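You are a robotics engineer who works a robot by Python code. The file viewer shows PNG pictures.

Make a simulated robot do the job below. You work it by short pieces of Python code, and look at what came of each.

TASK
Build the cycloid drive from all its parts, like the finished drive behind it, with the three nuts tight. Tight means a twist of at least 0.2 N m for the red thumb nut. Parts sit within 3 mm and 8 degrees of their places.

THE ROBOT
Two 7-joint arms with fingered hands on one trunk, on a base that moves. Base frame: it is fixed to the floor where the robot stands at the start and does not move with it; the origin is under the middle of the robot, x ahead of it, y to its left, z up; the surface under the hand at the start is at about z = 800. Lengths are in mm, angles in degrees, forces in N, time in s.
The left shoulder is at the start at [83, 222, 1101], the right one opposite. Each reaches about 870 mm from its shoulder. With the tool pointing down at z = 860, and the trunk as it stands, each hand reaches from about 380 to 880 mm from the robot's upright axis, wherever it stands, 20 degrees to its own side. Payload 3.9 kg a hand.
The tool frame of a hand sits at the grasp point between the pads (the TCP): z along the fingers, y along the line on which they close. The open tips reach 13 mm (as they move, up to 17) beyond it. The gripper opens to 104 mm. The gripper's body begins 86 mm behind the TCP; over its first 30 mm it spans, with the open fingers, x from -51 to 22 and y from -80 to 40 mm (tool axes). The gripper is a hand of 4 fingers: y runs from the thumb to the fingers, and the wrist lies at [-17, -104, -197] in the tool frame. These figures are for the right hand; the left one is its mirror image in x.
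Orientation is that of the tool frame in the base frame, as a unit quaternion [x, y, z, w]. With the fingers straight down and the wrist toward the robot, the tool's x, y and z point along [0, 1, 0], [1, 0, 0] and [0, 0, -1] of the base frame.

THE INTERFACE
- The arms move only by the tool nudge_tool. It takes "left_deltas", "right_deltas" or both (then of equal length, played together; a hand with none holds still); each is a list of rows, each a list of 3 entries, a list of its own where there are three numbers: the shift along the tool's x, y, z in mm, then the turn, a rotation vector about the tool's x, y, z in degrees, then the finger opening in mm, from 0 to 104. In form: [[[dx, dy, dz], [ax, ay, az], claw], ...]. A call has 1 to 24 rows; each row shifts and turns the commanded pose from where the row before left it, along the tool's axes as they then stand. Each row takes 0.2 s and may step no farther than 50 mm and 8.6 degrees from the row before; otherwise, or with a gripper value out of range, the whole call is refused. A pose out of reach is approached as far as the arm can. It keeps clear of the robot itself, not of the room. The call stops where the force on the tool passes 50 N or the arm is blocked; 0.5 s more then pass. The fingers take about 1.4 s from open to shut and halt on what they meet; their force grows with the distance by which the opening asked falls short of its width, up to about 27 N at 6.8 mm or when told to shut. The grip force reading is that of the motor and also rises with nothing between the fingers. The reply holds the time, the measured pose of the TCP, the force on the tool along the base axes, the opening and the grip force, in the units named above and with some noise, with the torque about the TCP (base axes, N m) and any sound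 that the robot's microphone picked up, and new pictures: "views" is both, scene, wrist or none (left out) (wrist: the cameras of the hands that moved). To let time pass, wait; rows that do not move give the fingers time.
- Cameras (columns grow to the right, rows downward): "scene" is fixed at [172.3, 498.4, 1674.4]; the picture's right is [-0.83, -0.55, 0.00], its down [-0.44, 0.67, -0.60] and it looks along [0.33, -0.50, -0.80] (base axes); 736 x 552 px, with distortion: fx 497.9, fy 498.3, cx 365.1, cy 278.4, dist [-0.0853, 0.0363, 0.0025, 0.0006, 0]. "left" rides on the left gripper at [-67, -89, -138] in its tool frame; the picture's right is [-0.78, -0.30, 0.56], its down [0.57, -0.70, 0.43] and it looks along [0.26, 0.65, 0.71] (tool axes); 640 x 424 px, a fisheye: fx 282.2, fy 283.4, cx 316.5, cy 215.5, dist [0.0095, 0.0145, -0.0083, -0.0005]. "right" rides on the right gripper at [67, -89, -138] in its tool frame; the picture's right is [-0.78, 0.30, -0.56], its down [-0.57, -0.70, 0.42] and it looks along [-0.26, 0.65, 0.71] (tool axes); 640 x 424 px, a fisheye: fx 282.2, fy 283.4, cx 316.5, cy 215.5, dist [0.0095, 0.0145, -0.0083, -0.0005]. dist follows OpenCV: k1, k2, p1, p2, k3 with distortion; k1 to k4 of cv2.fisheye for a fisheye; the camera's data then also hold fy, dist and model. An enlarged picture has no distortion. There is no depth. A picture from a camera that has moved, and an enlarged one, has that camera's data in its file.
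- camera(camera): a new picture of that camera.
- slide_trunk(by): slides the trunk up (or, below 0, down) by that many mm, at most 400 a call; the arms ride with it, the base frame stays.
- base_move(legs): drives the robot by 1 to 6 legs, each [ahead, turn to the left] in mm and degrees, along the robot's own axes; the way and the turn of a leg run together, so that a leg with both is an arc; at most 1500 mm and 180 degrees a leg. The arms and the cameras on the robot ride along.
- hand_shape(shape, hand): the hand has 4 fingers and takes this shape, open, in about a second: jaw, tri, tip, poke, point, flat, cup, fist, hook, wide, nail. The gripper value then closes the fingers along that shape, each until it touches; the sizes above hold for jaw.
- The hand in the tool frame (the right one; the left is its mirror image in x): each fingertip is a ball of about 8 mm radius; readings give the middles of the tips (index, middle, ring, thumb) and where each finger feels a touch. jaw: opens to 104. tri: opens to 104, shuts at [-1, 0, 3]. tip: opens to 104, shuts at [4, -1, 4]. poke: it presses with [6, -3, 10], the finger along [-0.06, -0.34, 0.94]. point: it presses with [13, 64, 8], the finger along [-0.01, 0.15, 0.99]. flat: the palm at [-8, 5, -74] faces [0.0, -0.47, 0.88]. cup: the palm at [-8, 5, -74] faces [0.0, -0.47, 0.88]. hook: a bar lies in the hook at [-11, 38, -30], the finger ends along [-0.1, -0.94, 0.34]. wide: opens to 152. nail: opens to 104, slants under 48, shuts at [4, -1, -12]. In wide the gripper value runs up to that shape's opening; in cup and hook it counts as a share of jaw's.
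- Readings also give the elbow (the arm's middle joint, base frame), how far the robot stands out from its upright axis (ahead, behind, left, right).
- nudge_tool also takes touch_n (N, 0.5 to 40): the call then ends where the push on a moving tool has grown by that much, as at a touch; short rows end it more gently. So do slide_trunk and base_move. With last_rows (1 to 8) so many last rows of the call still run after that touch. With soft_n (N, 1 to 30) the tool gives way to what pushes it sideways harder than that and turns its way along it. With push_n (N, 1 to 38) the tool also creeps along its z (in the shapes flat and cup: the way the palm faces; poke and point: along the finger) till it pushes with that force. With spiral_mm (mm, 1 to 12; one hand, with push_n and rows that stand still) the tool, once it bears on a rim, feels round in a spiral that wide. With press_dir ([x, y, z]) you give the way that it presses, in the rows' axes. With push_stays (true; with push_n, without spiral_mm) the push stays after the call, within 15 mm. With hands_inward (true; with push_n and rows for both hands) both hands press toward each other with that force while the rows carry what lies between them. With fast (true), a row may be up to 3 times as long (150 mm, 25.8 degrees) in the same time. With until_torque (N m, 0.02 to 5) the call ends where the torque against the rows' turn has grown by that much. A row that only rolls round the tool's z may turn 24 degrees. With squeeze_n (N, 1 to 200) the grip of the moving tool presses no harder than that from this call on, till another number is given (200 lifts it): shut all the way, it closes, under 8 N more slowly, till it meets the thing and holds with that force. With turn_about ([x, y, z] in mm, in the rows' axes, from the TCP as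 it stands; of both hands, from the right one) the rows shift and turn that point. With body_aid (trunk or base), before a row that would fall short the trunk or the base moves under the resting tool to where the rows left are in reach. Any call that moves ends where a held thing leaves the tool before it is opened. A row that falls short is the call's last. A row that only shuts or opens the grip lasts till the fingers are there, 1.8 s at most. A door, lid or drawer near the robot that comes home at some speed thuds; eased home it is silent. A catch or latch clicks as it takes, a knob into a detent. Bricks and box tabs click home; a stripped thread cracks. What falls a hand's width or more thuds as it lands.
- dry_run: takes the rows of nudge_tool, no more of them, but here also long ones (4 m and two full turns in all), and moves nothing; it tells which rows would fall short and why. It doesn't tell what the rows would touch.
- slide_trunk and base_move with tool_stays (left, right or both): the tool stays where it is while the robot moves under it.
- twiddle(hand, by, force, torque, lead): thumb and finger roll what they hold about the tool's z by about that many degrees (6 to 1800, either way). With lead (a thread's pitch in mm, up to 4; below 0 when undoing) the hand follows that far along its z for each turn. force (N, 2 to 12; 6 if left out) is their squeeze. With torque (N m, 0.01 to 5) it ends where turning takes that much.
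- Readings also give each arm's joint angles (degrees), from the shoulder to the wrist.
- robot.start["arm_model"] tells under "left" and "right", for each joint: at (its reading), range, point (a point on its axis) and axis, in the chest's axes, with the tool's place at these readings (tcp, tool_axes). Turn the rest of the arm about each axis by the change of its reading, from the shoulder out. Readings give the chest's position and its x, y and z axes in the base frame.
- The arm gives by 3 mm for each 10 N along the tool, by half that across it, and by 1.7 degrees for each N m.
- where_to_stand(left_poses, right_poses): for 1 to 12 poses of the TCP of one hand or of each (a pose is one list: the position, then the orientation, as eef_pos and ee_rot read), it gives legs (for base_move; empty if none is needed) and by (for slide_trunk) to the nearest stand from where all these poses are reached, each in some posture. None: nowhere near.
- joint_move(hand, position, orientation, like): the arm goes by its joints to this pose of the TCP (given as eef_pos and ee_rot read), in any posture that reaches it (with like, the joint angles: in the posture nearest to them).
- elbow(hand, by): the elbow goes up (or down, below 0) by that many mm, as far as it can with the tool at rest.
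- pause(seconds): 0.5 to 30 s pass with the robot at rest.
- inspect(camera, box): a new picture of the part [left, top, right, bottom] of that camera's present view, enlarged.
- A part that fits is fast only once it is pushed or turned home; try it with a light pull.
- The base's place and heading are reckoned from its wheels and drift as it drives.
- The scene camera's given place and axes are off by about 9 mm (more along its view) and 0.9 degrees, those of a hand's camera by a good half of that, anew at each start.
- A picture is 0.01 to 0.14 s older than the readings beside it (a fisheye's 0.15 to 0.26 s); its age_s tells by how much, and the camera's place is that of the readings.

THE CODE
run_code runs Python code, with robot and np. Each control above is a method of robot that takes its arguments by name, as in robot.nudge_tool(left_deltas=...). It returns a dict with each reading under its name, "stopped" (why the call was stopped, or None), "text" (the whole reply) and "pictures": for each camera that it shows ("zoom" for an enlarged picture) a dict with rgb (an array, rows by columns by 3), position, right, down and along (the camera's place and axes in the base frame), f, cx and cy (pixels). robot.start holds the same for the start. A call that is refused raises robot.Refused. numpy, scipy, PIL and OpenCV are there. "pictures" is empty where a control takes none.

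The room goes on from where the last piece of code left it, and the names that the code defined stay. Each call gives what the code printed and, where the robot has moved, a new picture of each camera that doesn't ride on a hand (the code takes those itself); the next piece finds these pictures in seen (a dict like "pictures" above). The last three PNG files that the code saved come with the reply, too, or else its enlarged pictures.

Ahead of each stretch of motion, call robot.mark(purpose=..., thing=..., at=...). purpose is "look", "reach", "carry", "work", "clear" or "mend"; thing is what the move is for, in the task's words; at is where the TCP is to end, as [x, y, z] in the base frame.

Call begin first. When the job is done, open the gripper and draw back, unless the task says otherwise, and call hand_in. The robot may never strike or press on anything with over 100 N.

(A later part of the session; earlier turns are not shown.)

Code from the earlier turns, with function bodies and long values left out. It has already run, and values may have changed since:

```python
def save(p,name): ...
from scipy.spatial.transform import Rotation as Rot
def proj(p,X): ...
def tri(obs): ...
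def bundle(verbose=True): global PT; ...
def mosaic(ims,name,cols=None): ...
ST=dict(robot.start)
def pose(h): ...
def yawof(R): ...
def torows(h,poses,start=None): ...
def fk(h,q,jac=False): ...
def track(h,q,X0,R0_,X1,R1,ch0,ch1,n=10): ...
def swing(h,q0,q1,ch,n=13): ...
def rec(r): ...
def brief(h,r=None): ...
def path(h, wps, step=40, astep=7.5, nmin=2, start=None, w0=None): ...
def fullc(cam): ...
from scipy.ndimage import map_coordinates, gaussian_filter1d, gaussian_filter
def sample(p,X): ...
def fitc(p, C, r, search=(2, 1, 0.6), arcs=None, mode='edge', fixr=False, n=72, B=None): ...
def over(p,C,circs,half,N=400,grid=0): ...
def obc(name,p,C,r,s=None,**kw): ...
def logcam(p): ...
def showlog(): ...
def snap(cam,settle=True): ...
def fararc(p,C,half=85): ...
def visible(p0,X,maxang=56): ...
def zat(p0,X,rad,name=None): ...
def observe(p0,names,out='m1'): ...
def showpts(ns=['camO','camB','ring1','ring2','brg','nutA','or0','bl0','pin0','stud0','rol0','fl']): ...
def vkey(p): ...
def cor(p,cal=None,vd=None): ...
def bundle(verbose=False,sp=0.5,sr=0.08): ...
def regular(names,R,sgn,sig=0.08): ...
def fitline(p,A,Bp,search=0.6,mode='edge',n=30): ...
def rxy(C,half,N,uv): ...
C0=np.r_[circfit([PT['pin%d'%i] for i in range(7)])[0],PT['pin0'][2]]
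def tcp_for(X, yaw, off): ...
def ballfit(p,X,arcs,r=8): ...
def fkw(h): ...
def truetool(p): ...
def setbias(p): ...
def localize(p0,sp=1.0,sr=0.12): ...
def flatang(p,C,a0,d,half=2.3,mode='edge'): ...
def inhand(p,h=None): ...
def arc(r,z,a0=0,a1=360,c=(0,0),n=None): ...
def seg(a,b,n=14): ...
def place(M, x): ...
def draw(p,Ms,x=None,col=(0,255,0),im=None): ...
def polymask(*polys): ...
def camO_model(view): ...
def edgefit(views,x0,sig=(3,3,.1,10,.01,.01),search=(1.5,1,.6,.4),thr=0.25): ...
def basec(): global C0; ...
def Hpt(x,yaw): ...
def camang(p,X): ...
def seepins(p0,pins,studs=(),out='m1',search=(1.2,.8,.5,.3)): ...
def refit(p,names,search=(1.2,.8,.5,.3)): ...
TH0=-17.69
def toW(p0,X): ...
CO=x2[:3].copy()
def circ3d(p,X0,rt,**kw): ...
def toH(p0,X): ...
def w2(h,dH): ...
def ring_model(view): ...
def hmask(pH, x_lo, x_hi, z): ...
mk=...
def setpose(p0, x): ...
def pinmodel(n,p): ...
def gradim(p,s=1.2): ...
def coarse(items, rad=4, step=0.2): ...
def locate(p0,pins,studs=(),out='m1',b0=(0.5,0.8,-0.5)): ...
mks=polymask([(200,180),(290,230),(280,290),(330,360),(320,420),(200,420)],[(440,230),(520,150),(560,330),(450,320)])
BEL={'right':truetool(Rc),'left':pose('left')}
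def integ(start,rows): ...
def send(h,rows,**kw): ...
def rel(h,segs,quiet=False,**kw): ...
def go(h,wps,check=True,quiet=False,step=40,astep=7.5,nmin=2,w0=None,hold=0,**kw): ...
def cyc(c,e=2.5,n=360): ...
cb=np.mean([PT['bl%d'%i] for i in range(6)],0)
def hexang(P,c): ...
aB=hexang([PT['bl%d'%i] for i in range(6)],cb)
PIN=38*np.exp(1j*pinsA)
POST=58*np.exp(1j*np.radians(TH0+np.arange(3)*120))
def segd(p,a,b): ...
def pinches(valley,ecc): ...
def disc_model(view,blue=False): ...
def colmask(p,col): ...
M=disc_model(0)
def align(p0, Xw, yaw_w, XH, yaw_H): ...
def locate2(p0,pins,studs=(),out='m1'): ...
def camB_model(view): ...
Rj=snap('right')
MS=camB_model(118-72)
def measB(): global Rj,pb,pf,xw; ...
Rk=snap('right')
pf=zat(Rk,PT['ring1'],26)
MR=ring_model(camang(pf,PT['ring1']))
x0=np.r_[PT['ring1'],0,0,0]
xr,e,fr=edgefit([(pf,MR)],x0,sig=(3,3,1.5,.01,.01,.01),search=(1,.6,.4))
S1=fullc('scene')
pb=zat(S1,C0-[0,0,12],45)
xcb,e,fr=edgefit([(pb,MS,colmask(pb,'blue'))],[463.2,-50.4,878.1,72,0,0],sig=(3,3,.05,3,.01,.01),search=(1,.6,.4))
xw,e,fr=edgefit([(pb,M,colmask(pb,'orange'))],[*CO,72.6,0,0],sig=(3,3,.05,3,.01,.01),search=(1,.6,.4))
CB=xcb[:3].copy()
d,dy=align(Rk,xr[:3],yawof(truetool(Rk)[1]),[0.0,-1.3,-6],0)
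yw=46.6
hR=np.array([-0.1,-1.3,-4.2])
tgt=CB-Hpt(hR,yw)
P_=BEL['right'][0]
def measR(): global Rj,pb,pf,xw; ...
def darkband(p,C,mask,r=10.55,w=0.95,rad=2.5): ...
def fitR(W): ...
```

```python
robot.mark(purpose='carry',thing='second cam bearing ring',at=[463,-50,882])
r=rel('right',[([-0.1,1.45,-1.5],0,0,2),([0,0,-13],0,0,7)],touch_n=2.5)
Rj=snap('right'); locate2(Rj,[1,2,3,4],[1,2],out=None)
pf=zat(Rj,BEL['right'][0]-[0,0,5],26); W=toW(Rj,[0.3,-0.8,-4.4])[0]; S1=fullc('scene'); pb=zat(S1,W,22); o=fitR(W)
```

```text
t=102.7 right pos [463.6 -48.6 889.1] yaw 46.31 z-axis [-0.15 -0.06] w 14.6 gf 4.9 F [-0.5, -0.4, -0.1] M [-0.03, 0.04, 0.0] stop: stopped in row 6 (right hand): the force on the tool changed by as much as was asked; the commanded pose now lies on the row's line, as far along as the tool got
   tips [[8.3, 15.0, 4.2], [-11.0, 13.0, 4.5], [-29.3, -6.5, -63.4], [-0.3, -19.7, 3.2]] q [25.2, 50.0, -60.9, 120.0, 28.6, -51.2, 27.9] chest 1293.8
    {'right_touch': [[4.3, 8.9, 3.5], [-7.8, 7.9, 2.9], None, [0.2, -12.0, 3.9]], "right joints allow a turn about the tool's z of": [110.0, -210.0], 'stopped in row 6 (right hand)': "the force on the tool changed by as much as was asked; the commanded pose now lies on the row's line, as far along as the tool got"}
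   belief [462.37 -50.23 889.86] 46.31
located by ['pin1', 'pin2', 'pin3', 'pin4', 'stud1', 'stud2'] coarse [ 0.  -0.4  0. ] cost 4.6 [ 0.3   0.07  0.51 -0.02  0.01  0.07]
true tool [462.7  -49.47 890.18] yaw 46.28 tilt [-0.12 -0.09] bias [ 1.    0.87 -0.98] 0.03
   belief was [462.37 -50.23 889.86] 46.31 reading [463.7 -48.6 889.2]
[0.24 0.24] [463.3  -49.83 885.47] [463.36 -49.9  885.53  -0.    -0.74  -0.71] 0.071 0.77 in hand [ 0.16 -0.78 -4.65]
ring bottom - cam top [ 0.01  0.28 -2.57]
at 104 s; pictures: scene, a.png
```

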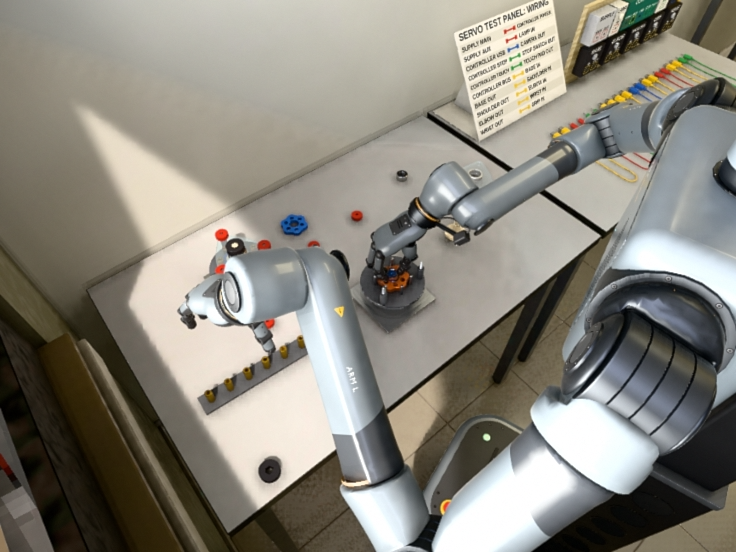

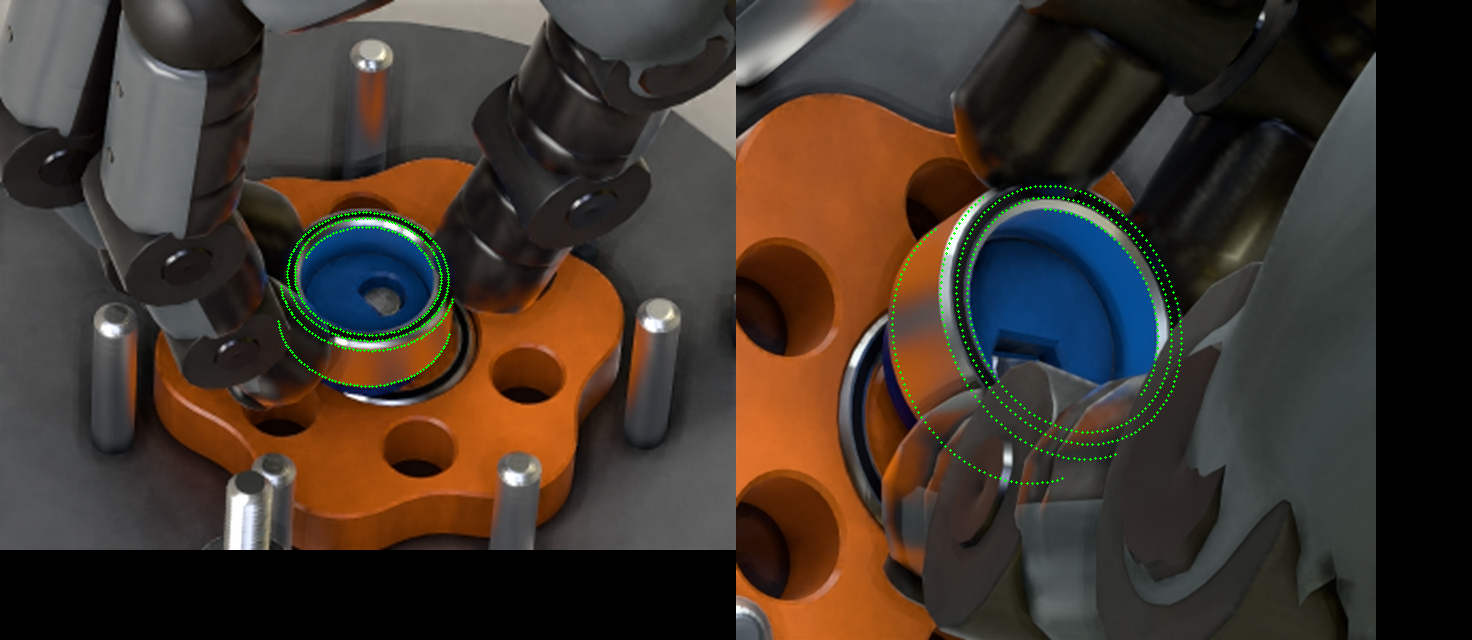

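```python
robot.mark(purpose='work',thing='second cam bearing ring',at=[463,-50,882])
r=rel('right',[([0,-0.4,-1],0,0,1),([0,0,-8],0,0,5)],touch_n=4)
Rj=snap('right'); locate2(Rj,[1,2,3,4],[1,2],out=None)
pf=zat(Rj,BEL['right'][0]-[0,0,5],26); W=toW(Rj,[0.3,-0.8,-4.4])[0]; S1=fullc('scene'); pb=zat(S1,W,22); o=fitR(W)
```

```text
t=105.8 right pos [464.3 -47.8 880.7] yaw 46.31 z-axis [-0.15 -0.06] w 14.7 gf 5.1 F [-2.4, 1.0, 0.9] M [-0.02, 0.04, -0.03] stop: None
   tips [[7.9, 14.2, 4.7], [-11.0, 13.0, 4.5], [-30.1, -4.6, -62.6], [-1.3, -18.7, 3.8]] q [24.8, 49.5, -61.2, 118.8, 28.1, -50.3, 27.6] chest 1293.8
    {'right_touch': [[4.9, 8.8, 3.6], [-7.9, 7.6, 4.3], None, [0.0, -12.7, 5.7]], "right joints allow a turn about the tool's z of": [110.0, -210.0]}
   belief [462.7  -49.87 881.17] 46.28
located by ['pin2', 'pin3', 'pin4', 'stud1', 'stud2'] coarse [-0.6  0.2  0. ] cost 1.8 [ 0.99  0.02 -0.1   0.03  0.04 -0.02]
true tool [463.01 -49.85 882.67] yaw 46.23 tilt [-0.14 -0.11] bias [ 1.39  1.95 -1.87] 0.08
   belief was [462.7  -49.87 881.17] 46.28 reading [464.4 -47.9 880.8]
[0.01 0.01] [463.77 -50.35 877.88] [463.79 -50.33 877.98  -0.    -0.2    0.16] 0.048 0.91 in hand [ 0.21 -0.9  -4.69]
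ring bottom - cam top [  0.3   -0.06 -10.12]
at 107 s; pictures: scene, a.png
```

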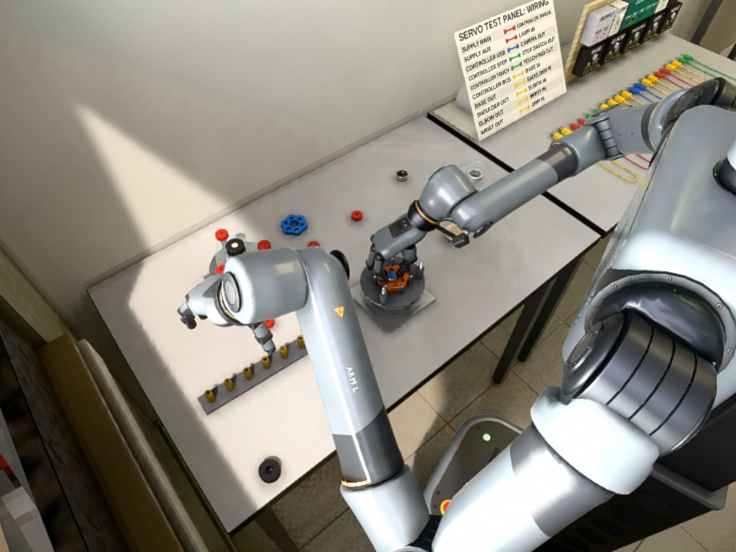

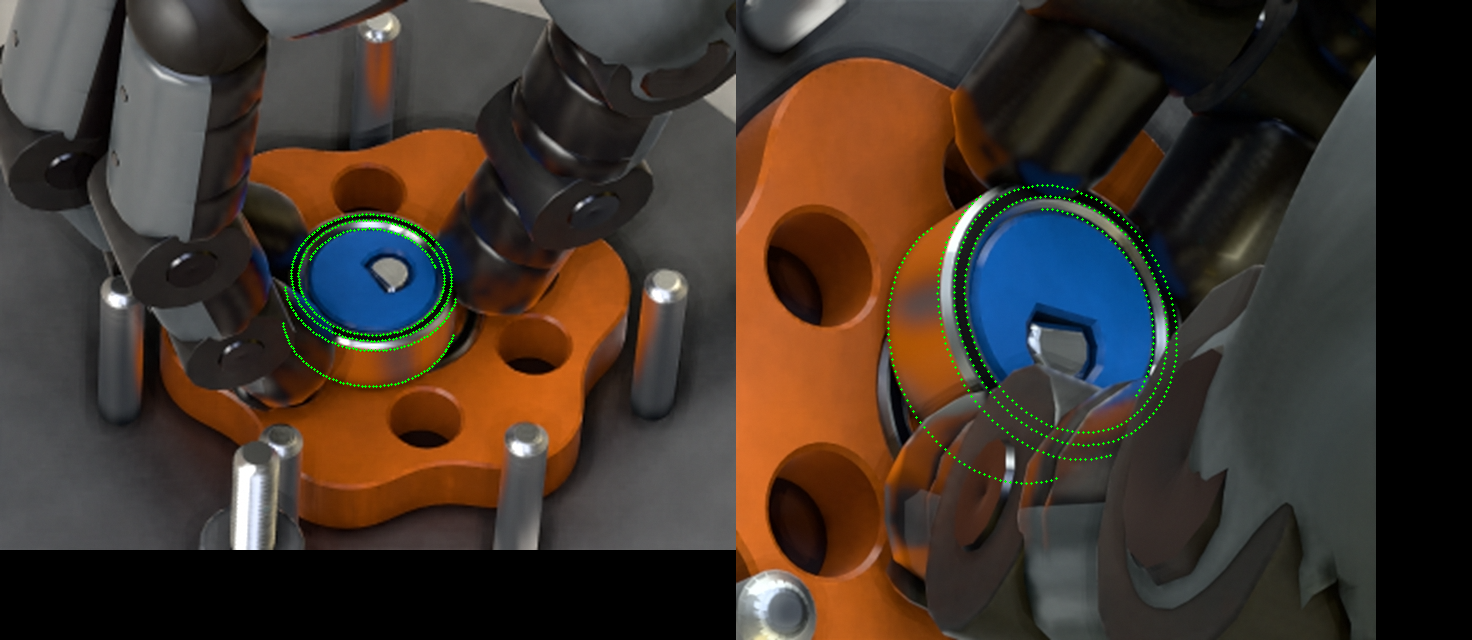

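```python
robot.mark(purpose='clear',thing='second cam bearing ring',at=[510,-60,955])
r=rel('right',[([0,0,0.5],0,21,1),([0,0,8],0,22,2)],quiet=True)
r=go('right',[(BEL['right'][0]+[0,0,32],45,24),([530,-65,958],30,50)],w0=22)
def clear3(a,u,z0,links,pins=True):
    # a: tip (complex), u: outward direction; links: list of (out, up, radius) along the finger
    pts=[]
    for (o0,h0,r0),(o1,h1,r1) in zip(links[:-1],links[1:]):
        for s in (0,.33,.67,1): pts.append((a+u*(o0+(o1-o0)*s),z0+h0+(h1-h0)*s,r0+(r1-r0)*s))
    c=1e9
    for z,zz,rr in pts:
        for Q,rq,top in [(PIN,3,885.5),(POST,7,889),(POST,3,909)]:
            c=min(c,np.hypot(max(np.abs(Q-z).min()-rq,0),max(zz-top,0))-rr)
    return c
IDX=[(0,0,7.6),(8,17,9),(15,40,9)]; THB=[(0,0,8.6),(7,19,10),(12,46,11)]
zc=2.5*np.exp(1j*np.radians(TH0+90)); pr=lambda c:(cyc(c,n=240)@[1,1j,0])*np.exp(1j*np.radians(TH0))
S_=pr(.45); I_=pr(.45-5.5); T_=pr(.45-7.0); N_=(I_-S_)/np.abs(I_-S_); out=[]
for i in range(240):
    for dj in range(92,149):
        j=(i+dj)%240; u=(I_[i]-T_[j]); L=abs(u); u/=L; ya=np.degrees(np.angle(u))
        f1=np.degrees(np.angle(N_[i]/u)); f2=np.degrees(np.angle(-N_[j]/u))
        if max(abs(f1),abs(f2))>4.5 or not -45<ya<115: continue
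        cl=min(clear3(I_[i]+zc,u,878,IDX),clear3(T_[j]+zc,-u,879,THB))
        if cl>0.5: out.append((ya,(I_[i]*np.conj(u)).imag,f1,f2,cl,L,np.degrees(np.angle(I_[i])),abs(I_[i]),np.degrees(np.angle(T_[j])),abs(T_[j])))
print(np.array(out).round(1))
S1=fullc('scene'); pb=zat(S1,C0-[0,0,12],45,'a')
```

```text
t=110.0 right pos [529.6 -64.1 956.8] yaw 30.41 z-axis [-0.24  0.27] w 46.9 gf 0.1 F [0.0, -0.1, -0.4] M [0.0, -0.04, 0.0] stop: None
   tips [[10.0, 33.5, 3.6], [-10.9, 33.2, 3.6], [-29.7, -7.2, -54.1], [-0.3, -33.2, 3.5]] q [31.0, 47.4, -53.0, 118.2, 30.7, -63.1, 39.1] chest 1293.8
    {"right joints allow a turn about the tool's z of": [80.0, -210.0]}
   belief [530. -65. 958.] 30.00
[[  31.6   -7.7   -2.1   -0.5    1.3   71.7   20.    38.1 -135.8   35.2]
 [  32.1   -6.8    1.5    4.2    0.7   71.7   21.8   37.9 -136.7   35.1]
 [  32.6   -7.1    1.    -1.5    1.4   71.7   21.8   37.9 -135.8   35.2]
 [  33.5   -6.5    4.1   -2.4    1.4   71.6   23.6   37.6 -135.8   35.2]
 [ 111.1    6.5   -4.1    2.4    1.4   71.6  121.1   37.6  -79.6   35.2]
 [ 112.     7.1   -1.     1.5    1.4   71.7  122.8   37.9  -79.6   35.2]
 [ 112.5    6.8   -1.5   -4.2    0.7   71.7  122.8   37.9  -78.6   35.1]
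 [ 113.     7.7    2.1    0.5    1.3   71.7  124.7   38.1  -79.6   35.2]
 [ -20.5  -10.4   -1.9   -3.7    2.2   72.8  -36.4   37.6  175.4   38. ]
 [ -19.5  -10.9   -2.8   -1.1    2.    72.8  -36.4   37.6  177.    38.4]
 [ -18.6  -11.5   -3.8    1.7    1.9   72.8  -36.4   37.6  178.7   38.8]
 [ -18.6  -10.4    0.2   -2.     1.    72.9  -34.7   37.3  177.    38.4]
 [ -17.7  -10.9   -0.8    0.7    0.9   72.9  -34.7   37.3  178.7   38.8]
 [ -16.7  -11.6   -1.8    3.7    0.8   72.8  -34.7   37.3 -179.5   39.1]]
at 110 s; pictures: scene, a.png
```

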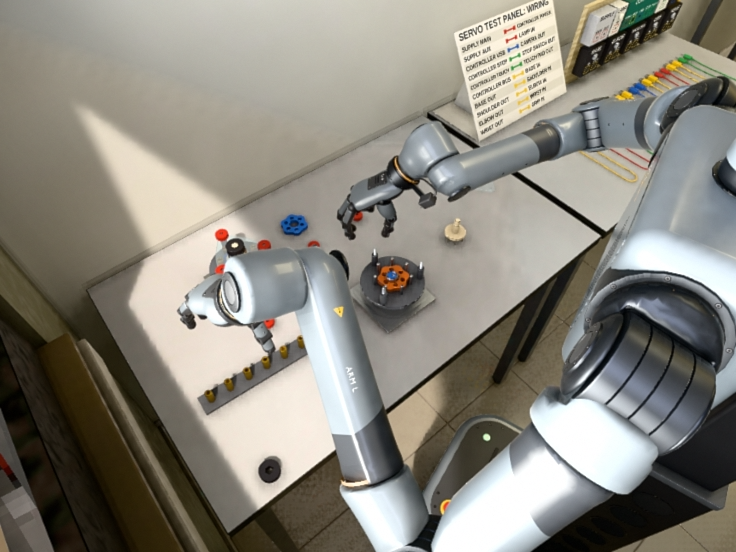

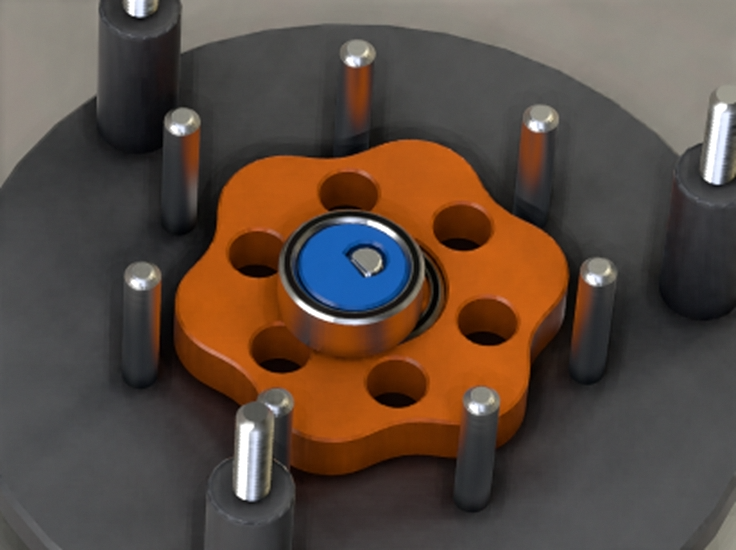

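```python
def trunk(by):
    r=rec(robot.slide_trunk(by=by))
    for h in BEL: BEL[h]=(BEL[h][0]+[0,0,by],BEL[h][1])
    return r
hB=np.array([-3.5,12.0,-4]); yB=18.4
yw=(aB-30)-yB
tgt=np.r_[cb[:2]-Hpt(hB,yw)[:2],831]
robot.mark(purpose='reach',thing='blue disc',at=tgt.tolist())
r=rec(robot.hand_shape(shape='tip',hand='right'))
r=go('right',[([715,-105,945],-15,76)],w0=98,quiet=True)
r=trunk(-70)
r=go('right',[([760,-114,850],yw,70),(tgt,yw,69)],w0=76)
Rd=snap('right'); setpose(Rd,(BEL['right'][0]+pose('right')[0]-[.5,1.5,-1])/2)
pf=zat(Rd,cb+[0,0,2],50)
MD=disc_model(0,True); x0=np.r_[cb,aB-30,0,0]; x0[:3]+=coarse([(pf,place(np.vstack(MD),x0))])
xd,e,fr=edgefit([(pf,MD,colmask(pf,'blue'))],x0,sig=(3,3,3,3,.01,.01),search=(1,.6,.4)); print(xd,e,fr)
print('in hand',toH(Rd,xd[:3]),xd[3]-yawof(truetool(Rd)[1])); mosaic([draw(pf,MD,xd)],'a')
```

```text
t=115.4 right pos [ 768.7 -111.2  828.3] yaw -23.10 z-axis [-0.13  0.19] w 69.6 gf 0.1 F [-0.5, -0.2, 1.0] M [-0.01, 0.0, -0.05] stop: None
   tips [[10.8, 41.2, 5.1], [-11.3, -3.0, -45.2], [-30.0, -6.8, -53.2], [0.1, -43.1, 2.6]] q [60.4, 9.5, -55.1, 33.4, 21.9, -56.7, 70.0] chest 1225.1
    {"right joints allow a turn about the tool's z of": [10.0, -50.0]}
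   belief [ 767.33 -116.02  831.  ] -23.52
[ 768.   -105.36  811.7    -5.13   -0.      0.  ] 0.098 0.66
in hand [ -3.39   8.22 -18.43] 18.10417666702238
at 116 s; pictures: scene, a.png
```

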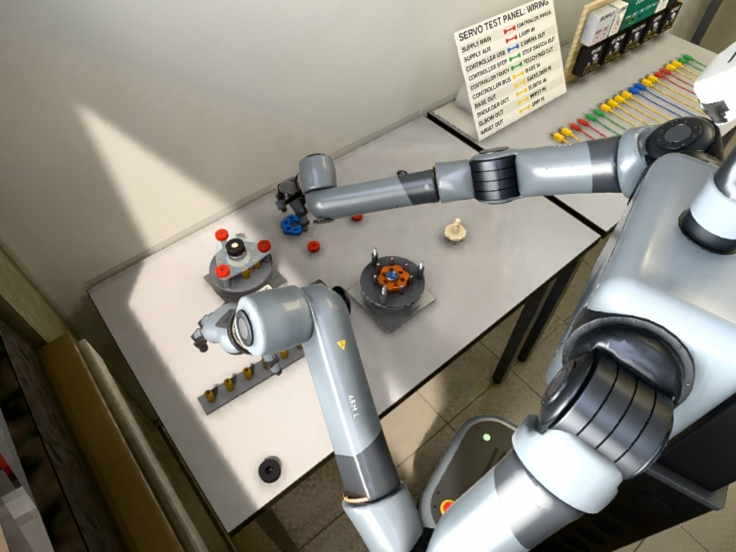

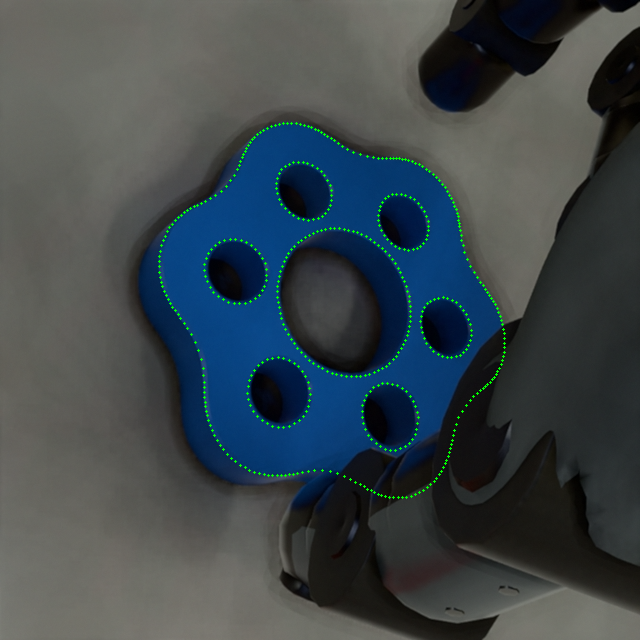

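```python
BEL['right']=(truetool(Rd)[0]-(xd[:3]-cb),truetool(Rd)[1])
d,dy=align(Rd,xd[:3],xd[3],[-3.2,11.8,-7],yB); print(d,dy)
robot.mark(purpose='reach',thing='blue disc',at=[767,-116,813])
r=rel('right',[(d*[1,1,.4],dy,68,2),(d*[0,0,.6],0,68,2),([0,0,-8],0,68,8)],touch_n=2.0)
Re=snap('right',False); pf=zat(Re,truetool(Re)[0]+w2('right',[-3,11,-4]),48); pfH=inhand(pf)
xh,e,fr=edgefit([(pfH,MD,colmask(pf,'blue'))],[-3.2,11.8,-4,yB,0,0],sig=(3,3,3,3,3,3),search=(2,1.5,1,.6,.4)); print(xh,e,fr)
if abs(xh[1]-11.8)<1.8:
    r=rel('right',[([0,0,0],0,68,1),([0,0,0],0,0,4)],push_n=3,squeeze_n=8)
    Re=snap('right',False); pf=zat(Re,truetool(Re)[0]+w2('right',[-3,11,-4]),48); pfH=inhand(pf)
    xh,e,fr=edgefit([(pfH,MD,colmask(pf,'blue'))],xh,sig=(3,3,3,3,3,3),search=(2,1.5,1,.6,.4)); print(xh,e,fr)
mosaic([draw(pfH,MD,xh)],'fing')
```

```text
[ -1.64  -3.14 -11.4 ] -0.2958233329776192
t=118.6 right pos [ 767.6 -115.1  813.1] yaw -23.26 z-axis [0.13 0.22] w 69.2 gf 0.0 F [0.2, 0.5, 1.0] M [0.01, -0.07, 0.0] stop: stopped in row 11 (right hand): the force on the tool changed by as much as was asked; the commanded pose now lies on the row's line, as far along as the tool got
   tips [[10.8, 41.2, 5.1], [-11.3, -3.0, -45.2], [-30.0, -6.8, -53.2], [0.1, -43.1, 2.6]] q [60.9, 7.3, -56.2, 28.0, 22.2, -53.1, 70.1] chest 1225.1
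    {'right_touch': [[14.4, 44.2, 13.0], None, None, None], "right joints allow a turn about the tool's z of": [0.0, -50.0], 'stopped in row 11 (right hand)': "the force on the tool changed by as much as was asked; the commanded pose now lies on the row's line, as far along as the tool got"}
   belief [ 767.14 -115.72  812.9 ] -23.53
[-4.77 11.   -2.91 17.96 -0.27  0.4 ] 0.092 0.59
t=120.9 right pos [ 767.5 -114.7  813.3] yaw -23.26 z-axis [0.22 0.28] w 53.7 gf 7.8 F [-0.2, -0.5, 2.2] M [0.02, -0.13, 0.0] stop: None
   tips [[9.0, 33.4, 3.5], [-11.4, -2.8, -55.9], [-30.1, -4.9, -62.6], [-0.5, -36.4, 2.4]] q [60.8, 7.2, -56.3, 28.1, 22.0, -53.0, 70.4] chest 1225.1
    {'left_mean force': [-0.12, 0.04, -0.01], 'right_mean force': [0.33, -0.08, 2.51], 'right_touch': [[10.6, 29.4, 6.8], None, None, [1.0, -30.8, 2.8]], "right joints allow a turn about the tool's z of": [0.0, -50.0]}
   belief [ 767.14 -115.72  813.1 ] -23.53
[-4.25 10.83 -2.88 17.49 -0.32  0.74] 0.104 0.59
at 121 s; pictures: scene, fing.png
```

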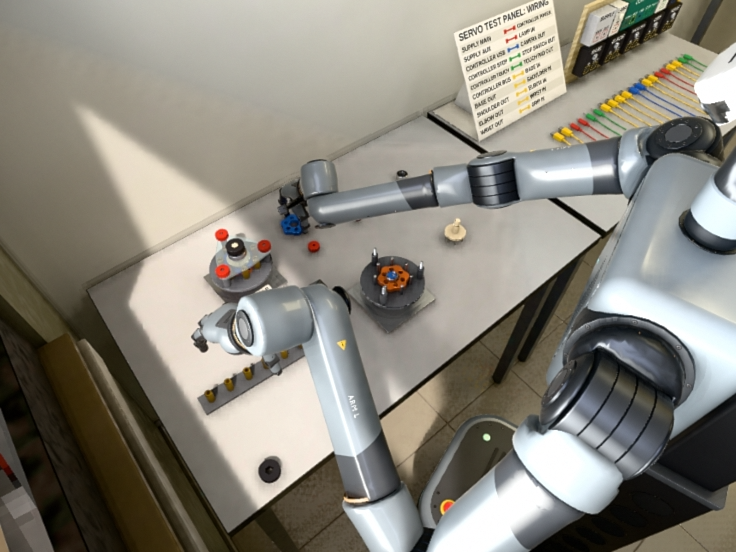

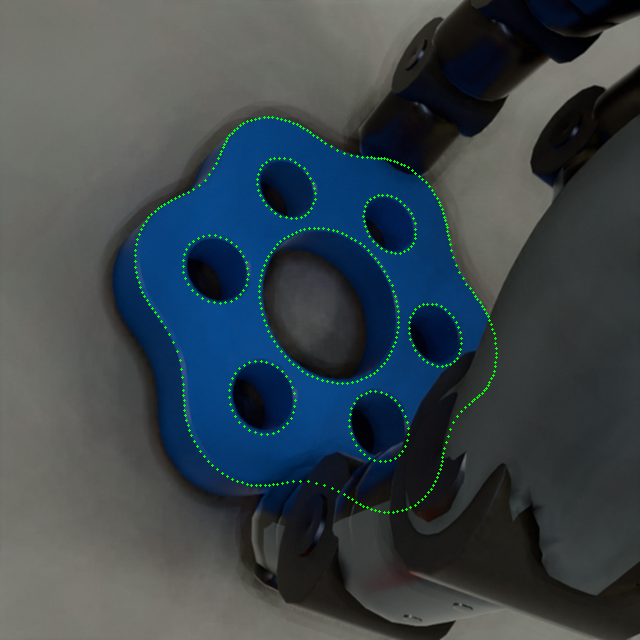

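```python
YBL=TH0+60+0.1; hB=np.array([-3.6,10.6,-3.9]); yB=17.5
yw=YBL-yB; tgt=CB-Hpt(hB,yw); tgt[2]=904
robot.mark(purpose='carry',thing='blue disc',at=tgt.tolist())
P_=BEL['right'][0]
r=go('right',[(P_+[-5,0,28],-23,0),([650,-95,920],-5,0),([515,-62,943],19,0),([tgt[0]+1,tgt[1],928],yw,0),(tgt,yw,0)],step=45)
def measD(pins=[1,2,3,4],studs=[1,2]):
    global xw,pb,pf,Rj,hB,yB
    Rj=snap('right'); locate2(Rj,pins,studs,out='m1')
    pf=zat(Rj,BEL['right'][0]+w2('right',hB),48); pfH=inhand(pf)
    xh,e,fr=edgefit([(pfH,MD,colmask(pf,'blue'))],[*hB,yB,0,0],sig=(3,3,1,3,6,6),search=(2,1.5,1,.6,.4))
    W=toW(Rj,xh[:3])[0]; ya=xh[3]+yawof(BEL['right'][1]); S1=fullc('scene'); pb=zat(S1,W,45)
    xw,e,fr=edgefit([(pf,MD,colmask(pf,'blue')),(pb,MD,colmask(pb,'blue'))],[*W,ya,0,0],sig=(3,3,3,3,3,3),search=(1.5,1,.6,.4))
    hB=toH(Rj,xw[:3]); yB=xw[3]-yawof(BEL['right'][1]); o=place(np.array([[0,0,-10.]]),xw)[0]-CB
    print(xw,e,fr,'in hand',hB,yB,'bottom - ring top',o,'yaw error %.2f'%(xw[3]-YBL)); mosaic([draw(pb,MD,xw),draw(pf,MD,xw)],'a'); return o
o=measD([2,3,4],[1,2])
```

```text
t=123.5 right pos [471.9 -56.8 901.3] yaw 24.91 z-axis [0. 0.] w 53.8 gf 8.0 F [0.1, 0.6, -1.3] M [-0.01, 0.04, 0.0] stop: None
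   tips [[9.0, 33.4, 3.5], [-11.4, -2.7, -57.1], [-30.1, -5.5, -64.3], [-0.5, -36.4, 2.4]] q [23.1, 45.8, -51.9, 129.6, 19.9, -73.6, 47.2] chest 1224.7
    {'right_touch': [[7.9, 28.2, 4.0], None, None, [1.4, -30.9, 3.9]], "right joints allow a turn about the tool's z of": [60.0, -230.0]}
   belief [471.2  -58.41 904.  ] 24.91
located by ['pin2', 'pin3', 'pin4', 'stud1', 'stud2'] coarse [0.4 0.  0. ] cost 0.8 [-0.45 -0.1  -0.76  0.04  0.07  0.02]
true tool [470.81 -57.95 903.15] yaw 24.69 tilt [-0.13  0.  ] bias [ 0.99  1.25 -1.65] 0.06
   belief was [471.2  -58.41 904.  ] 24.91 reading [471.8 -56.7 901.5]
[463.61 -49.5  898.49  41.92  -2.51  -1.  ] 0.093 0.66 in hand [-3.01 10.68 -4.68] 17.229811361618623 bottom - ring top [ 0.31  0.37 10.4 ] yaw error -0.49
at 124 s; pictures: scene, m1.png, a.png
```

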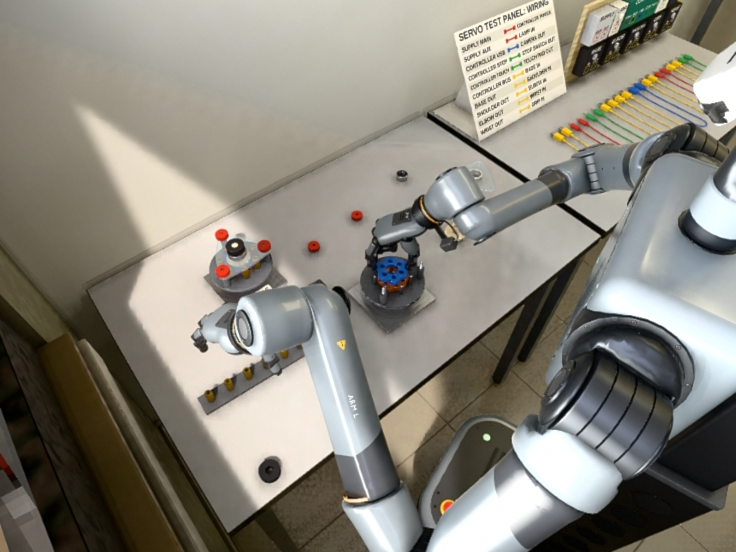

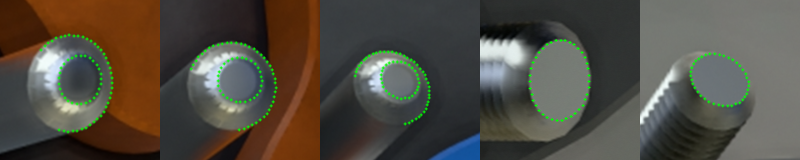

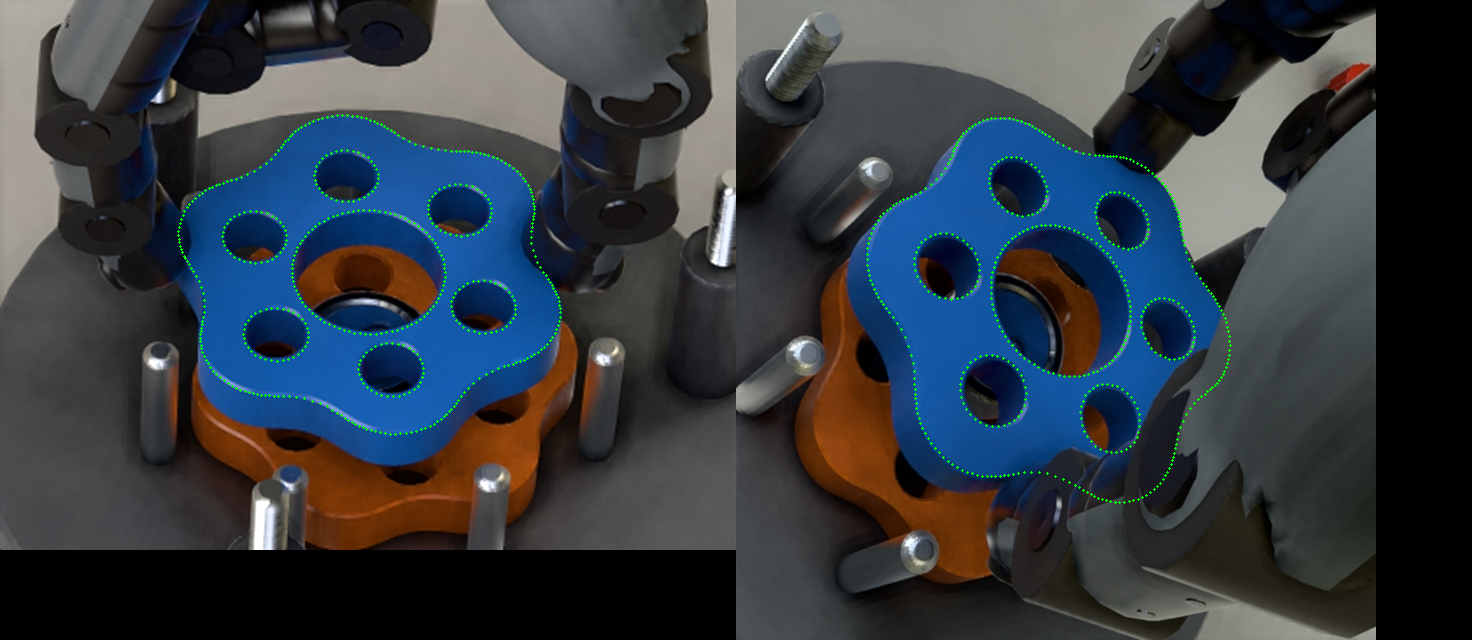

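```python
def about(h,pivot,segs,quiet=False,**kw):
    # segs: (shift of the pivot, rotation vector in base axes (deg), width, rows)
    p,R=BEL[h]; c=np.array(pivot,float); poses=[]
    for d,rv,w,n in segs:
        dR=Rot.from_rotvec(np.radians(rv)/n)
        for i in range(n):
            p=c+dR.apply(p-c)+np.array(d)/n; c=c+np.array(d)/n; R=dR*R; poses.append((p,R,w))
    r=send(h,torows(h,poses,BEL[h]),**kw)
    if not quiet: brief(h,r)
    return r
robot.mark(purpose='carry',thing='blue disc',at=[471,-58,883])
r=about('right',xw[:3]-[0,0,10],[([-0.3,-0.4,-8],[2.4,0.9,0.5],0,4)],touch_n=2.5)
o=measD([2,3,4],[1,2])
```

```text
t=125.3 right pos [473.1 -57.3 893.7] yaw 25.32 z-axis [-0.91  2.2 ] w 54.0 gf 8.2 F [0.4, -0.3, -0.1] M [-0.01, -0.01, 0.0] stop: None
   tips [[9.7, 32.4, 3.9], [-11.1, -2.7, -58.4], [-30.5, -4.3, -64.7], [0.9, -37.3, 3.4]] q [21.7, 46.5, -50.9, 128.9, 21.5, -70.3, 46.4] chest 1224.7
    {'right_touch': [[7.7, 28.3, 4.0], None, None, [2.1, -30.8, 3.6]], "right joints allow a turn about the tool's z of": [60.0, -230.0]}
located by ['pin2', 'pin3', 'pin4', 'stud1', 'stud2'] coarse [0.2 0.2 0. ] cost 0.9 [ 1.64  0.15  0.28  0.04  0.04 -0.01]
true tool [471.22 -58.54 895.3 ] yaw 25.26 tilt [-0.96  2.14] bias [ 1.78  1.34 -1.6 ] -0.00
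   belief was [470.81 -58.89 894.67] 25.19 reading [473.  -57.2 893.7]
[463.43 -50.03 891.01  42.16  -0.44  -0.37] 0.095 0.68 in hand [-3.42 10.84 -4.74] 16.89730249046726 bottom - ring top [0.02 0.2  2.91] yaw error -0.25
at 126 s; pictures: scene, m1.png, a.png
```

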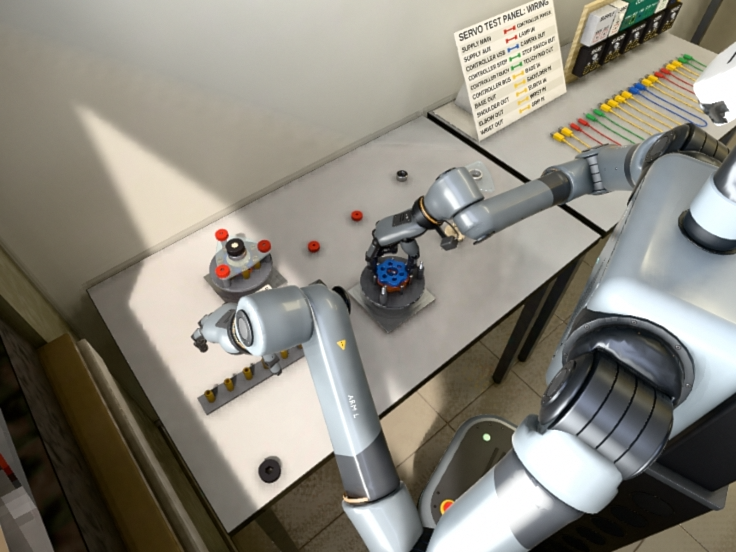

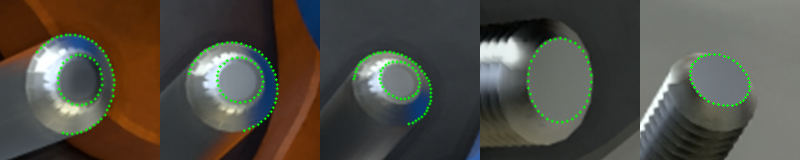

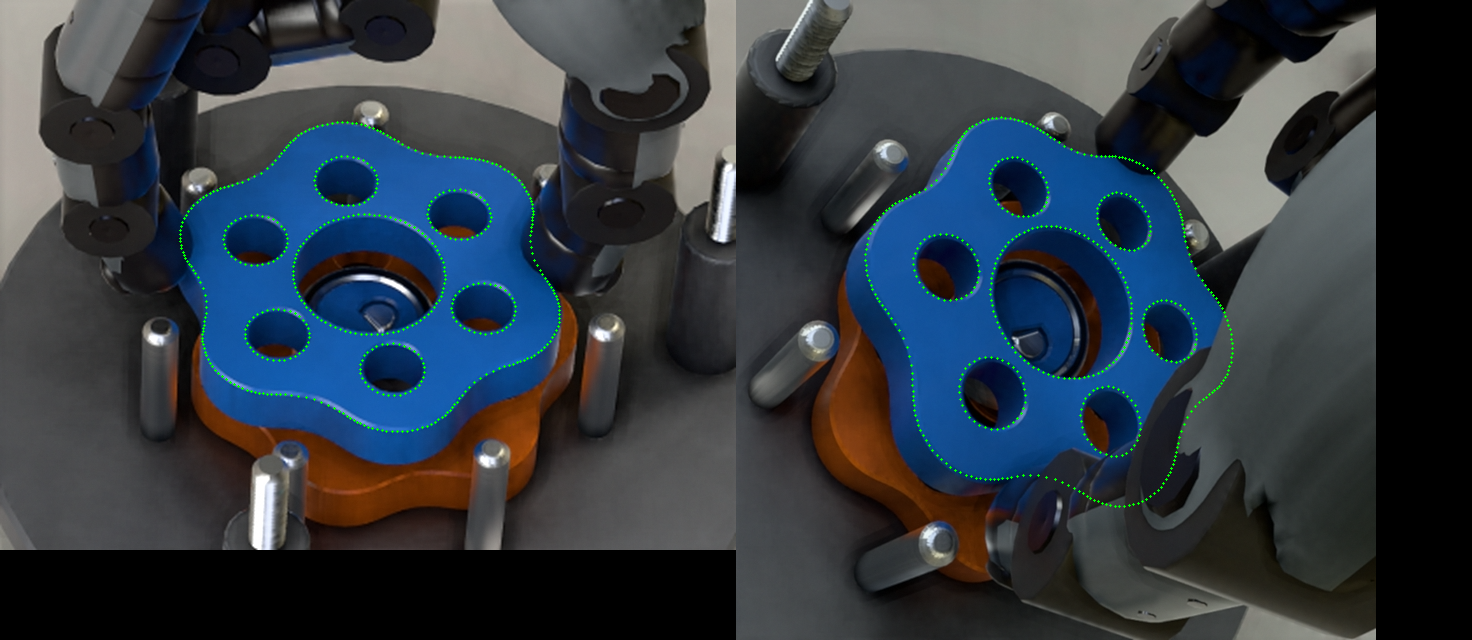

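```python
robot.mark(purpose='carry',thing='blue disc',at=[471,-58,882])
r=rel('right',[([-0.1,-0.2,-2],0.15,0,1),([0,0,-12],0,0,6)],touch_n=3.5)
o=measD([2,3,4],[1,2])
```

```text
t=127.6 right pos [471.6 -57.7 880.2] yaw 25.73 z-axis [-0.86  2.3 ] w 53.2 gf 8.0 F [0.8, 0.4, 1.1] M [0.0, -0.01, 0.01] stop: None
   tips [[10.1, 32.8, 4.4], [-11.1, -2.7, -58.4], [-30.5, -4.3, -64.7], [0.3, -37.4, 2.6]] q [20.7, 46.2, -51.8, 127.4, 20.3, -68.1, 45.8] chest 1224.7
    {'right_touch': [[8.5, 27.8, 4.6], None, None, [0.8, -31.3, 3.0]], "right joints allow a turn about the tool's z of": [70.0, -230.0]}
   belief [471.12 -58.74 881.3 ] 25.41
located by ['pin2', 'pin3', 'pin4', 'stud1', 'stud2'] coarse [-0.2 -0.4  0. ] cost 1.2 [ 0.36 -0.91  0.12  0.04  0.07  0.04]
true tool [470.8  -58.38 881.82] yaw 25.75 tilt [-0.98  2.14] bias [ 0.5   0.48 -1.82] -0.02
   belief was [471.12 -58.74 881.3 ] 25.41 reading [471.3 -57.9 880. ]
[463.19 -49.93 878.08  42.7   -0.71  -0.31] 0.086 0.71 in hand [-3.19 10.75 -4.19] 16.941365326974847 bottom - ring top [ -0.23   0.25 -10.02] yaw error 0.29
at 128 s; pictures: scene, m1.png, a.png
```

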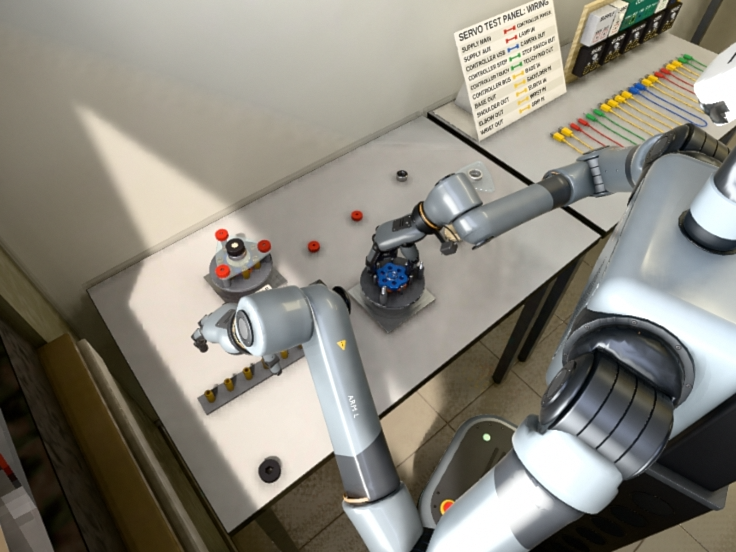

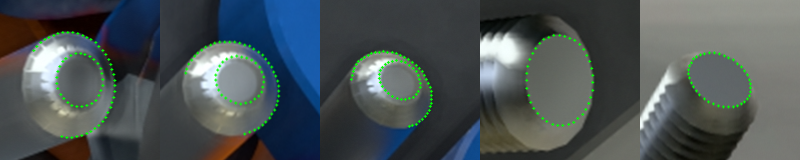

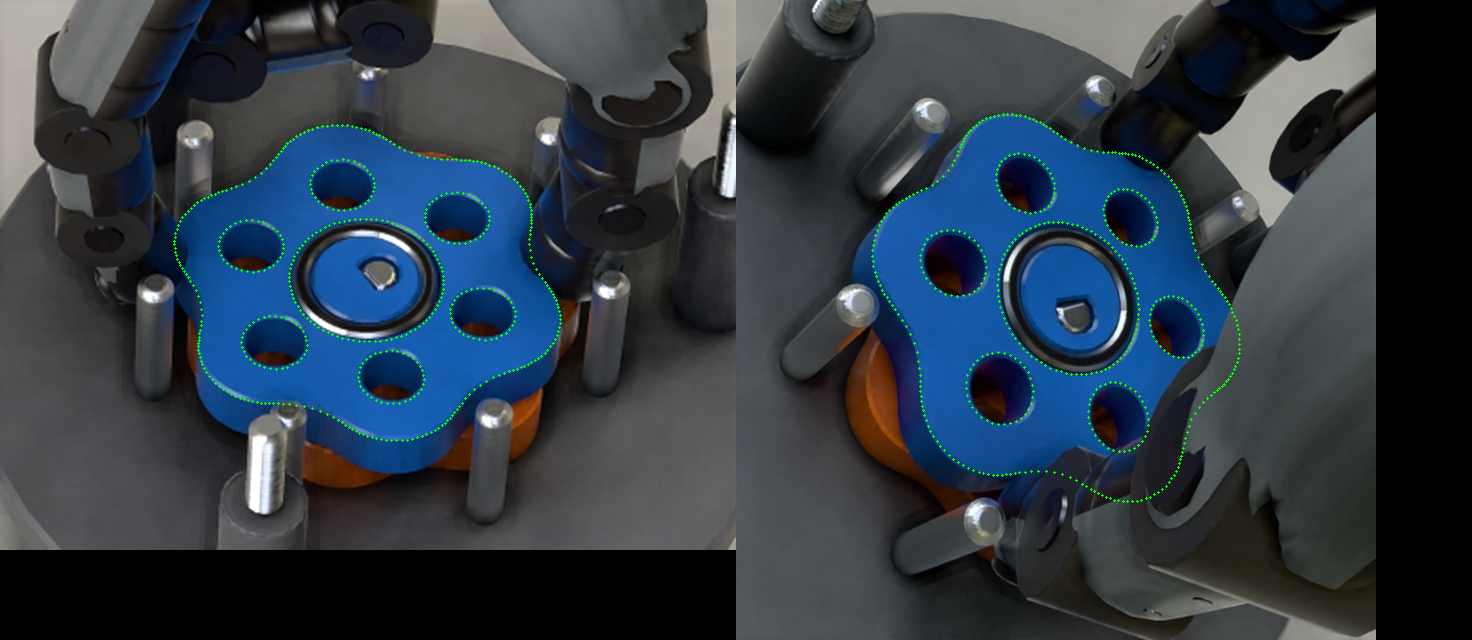

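```python
robot.mark(purpose='clear',thing='blue disc',at=[400,-340,930])
r=rel('right',[([0,0,0.3],0,60,1),([0,0,8],0,60,2)],quiet=True)
r=go('right',[(BEL['right'][0]+[0,0,38],26,60),([455,-140,960],33,55),([400,-340,930],48,50)],w0=60)
RW=snap('right'); save(RW,'r.png')
S1=fullc('scene'); pb=zat(S1,C0-[0,0,10],45)
xw,e,fr=edgefit([(pb,MD,colmask(pb,'blue'))],[*CB,42.5,0,0],sig=(3,3,.05,3,.01,.01),search=(1,.6,.4)); print('blue disc',xw,e,fr)
mosaic([draw(pb,MD,xw)],'a')
pb2=zat(RW,C0-[0,0,10],55,'fing')
```

```text
t=132.2 right pos [ 400.5 -337.7  927.5] yaw 47.80 z-axis [0.02 0.36] w 50.2 gf 0.1 F [-0.3, 0.0, 0.3] M [-0.01, 0.02, 0.0] stop: None
   tips [[10.5, 32.3, 4.3], [-10.6, -4.2, -45.6], [-30.6, -6.4, -54.3], [-0.4, -33.8, 3.1]] q [-35.7, 77.7, 19.7, 132.4, 91.1, -50.0, -27.1] chest 1222.4
    {"right joints allow a turn about the tool's z of": [50.0, -180.0]}
   belief [ 400. -340.  930.] 48.00
blue disc [463.26 -50.16 878.11  42.6   -0.    -0.  ] 0.093 0.65
at 133 s; pictures: scene, r.png, a.png, fing.png
```

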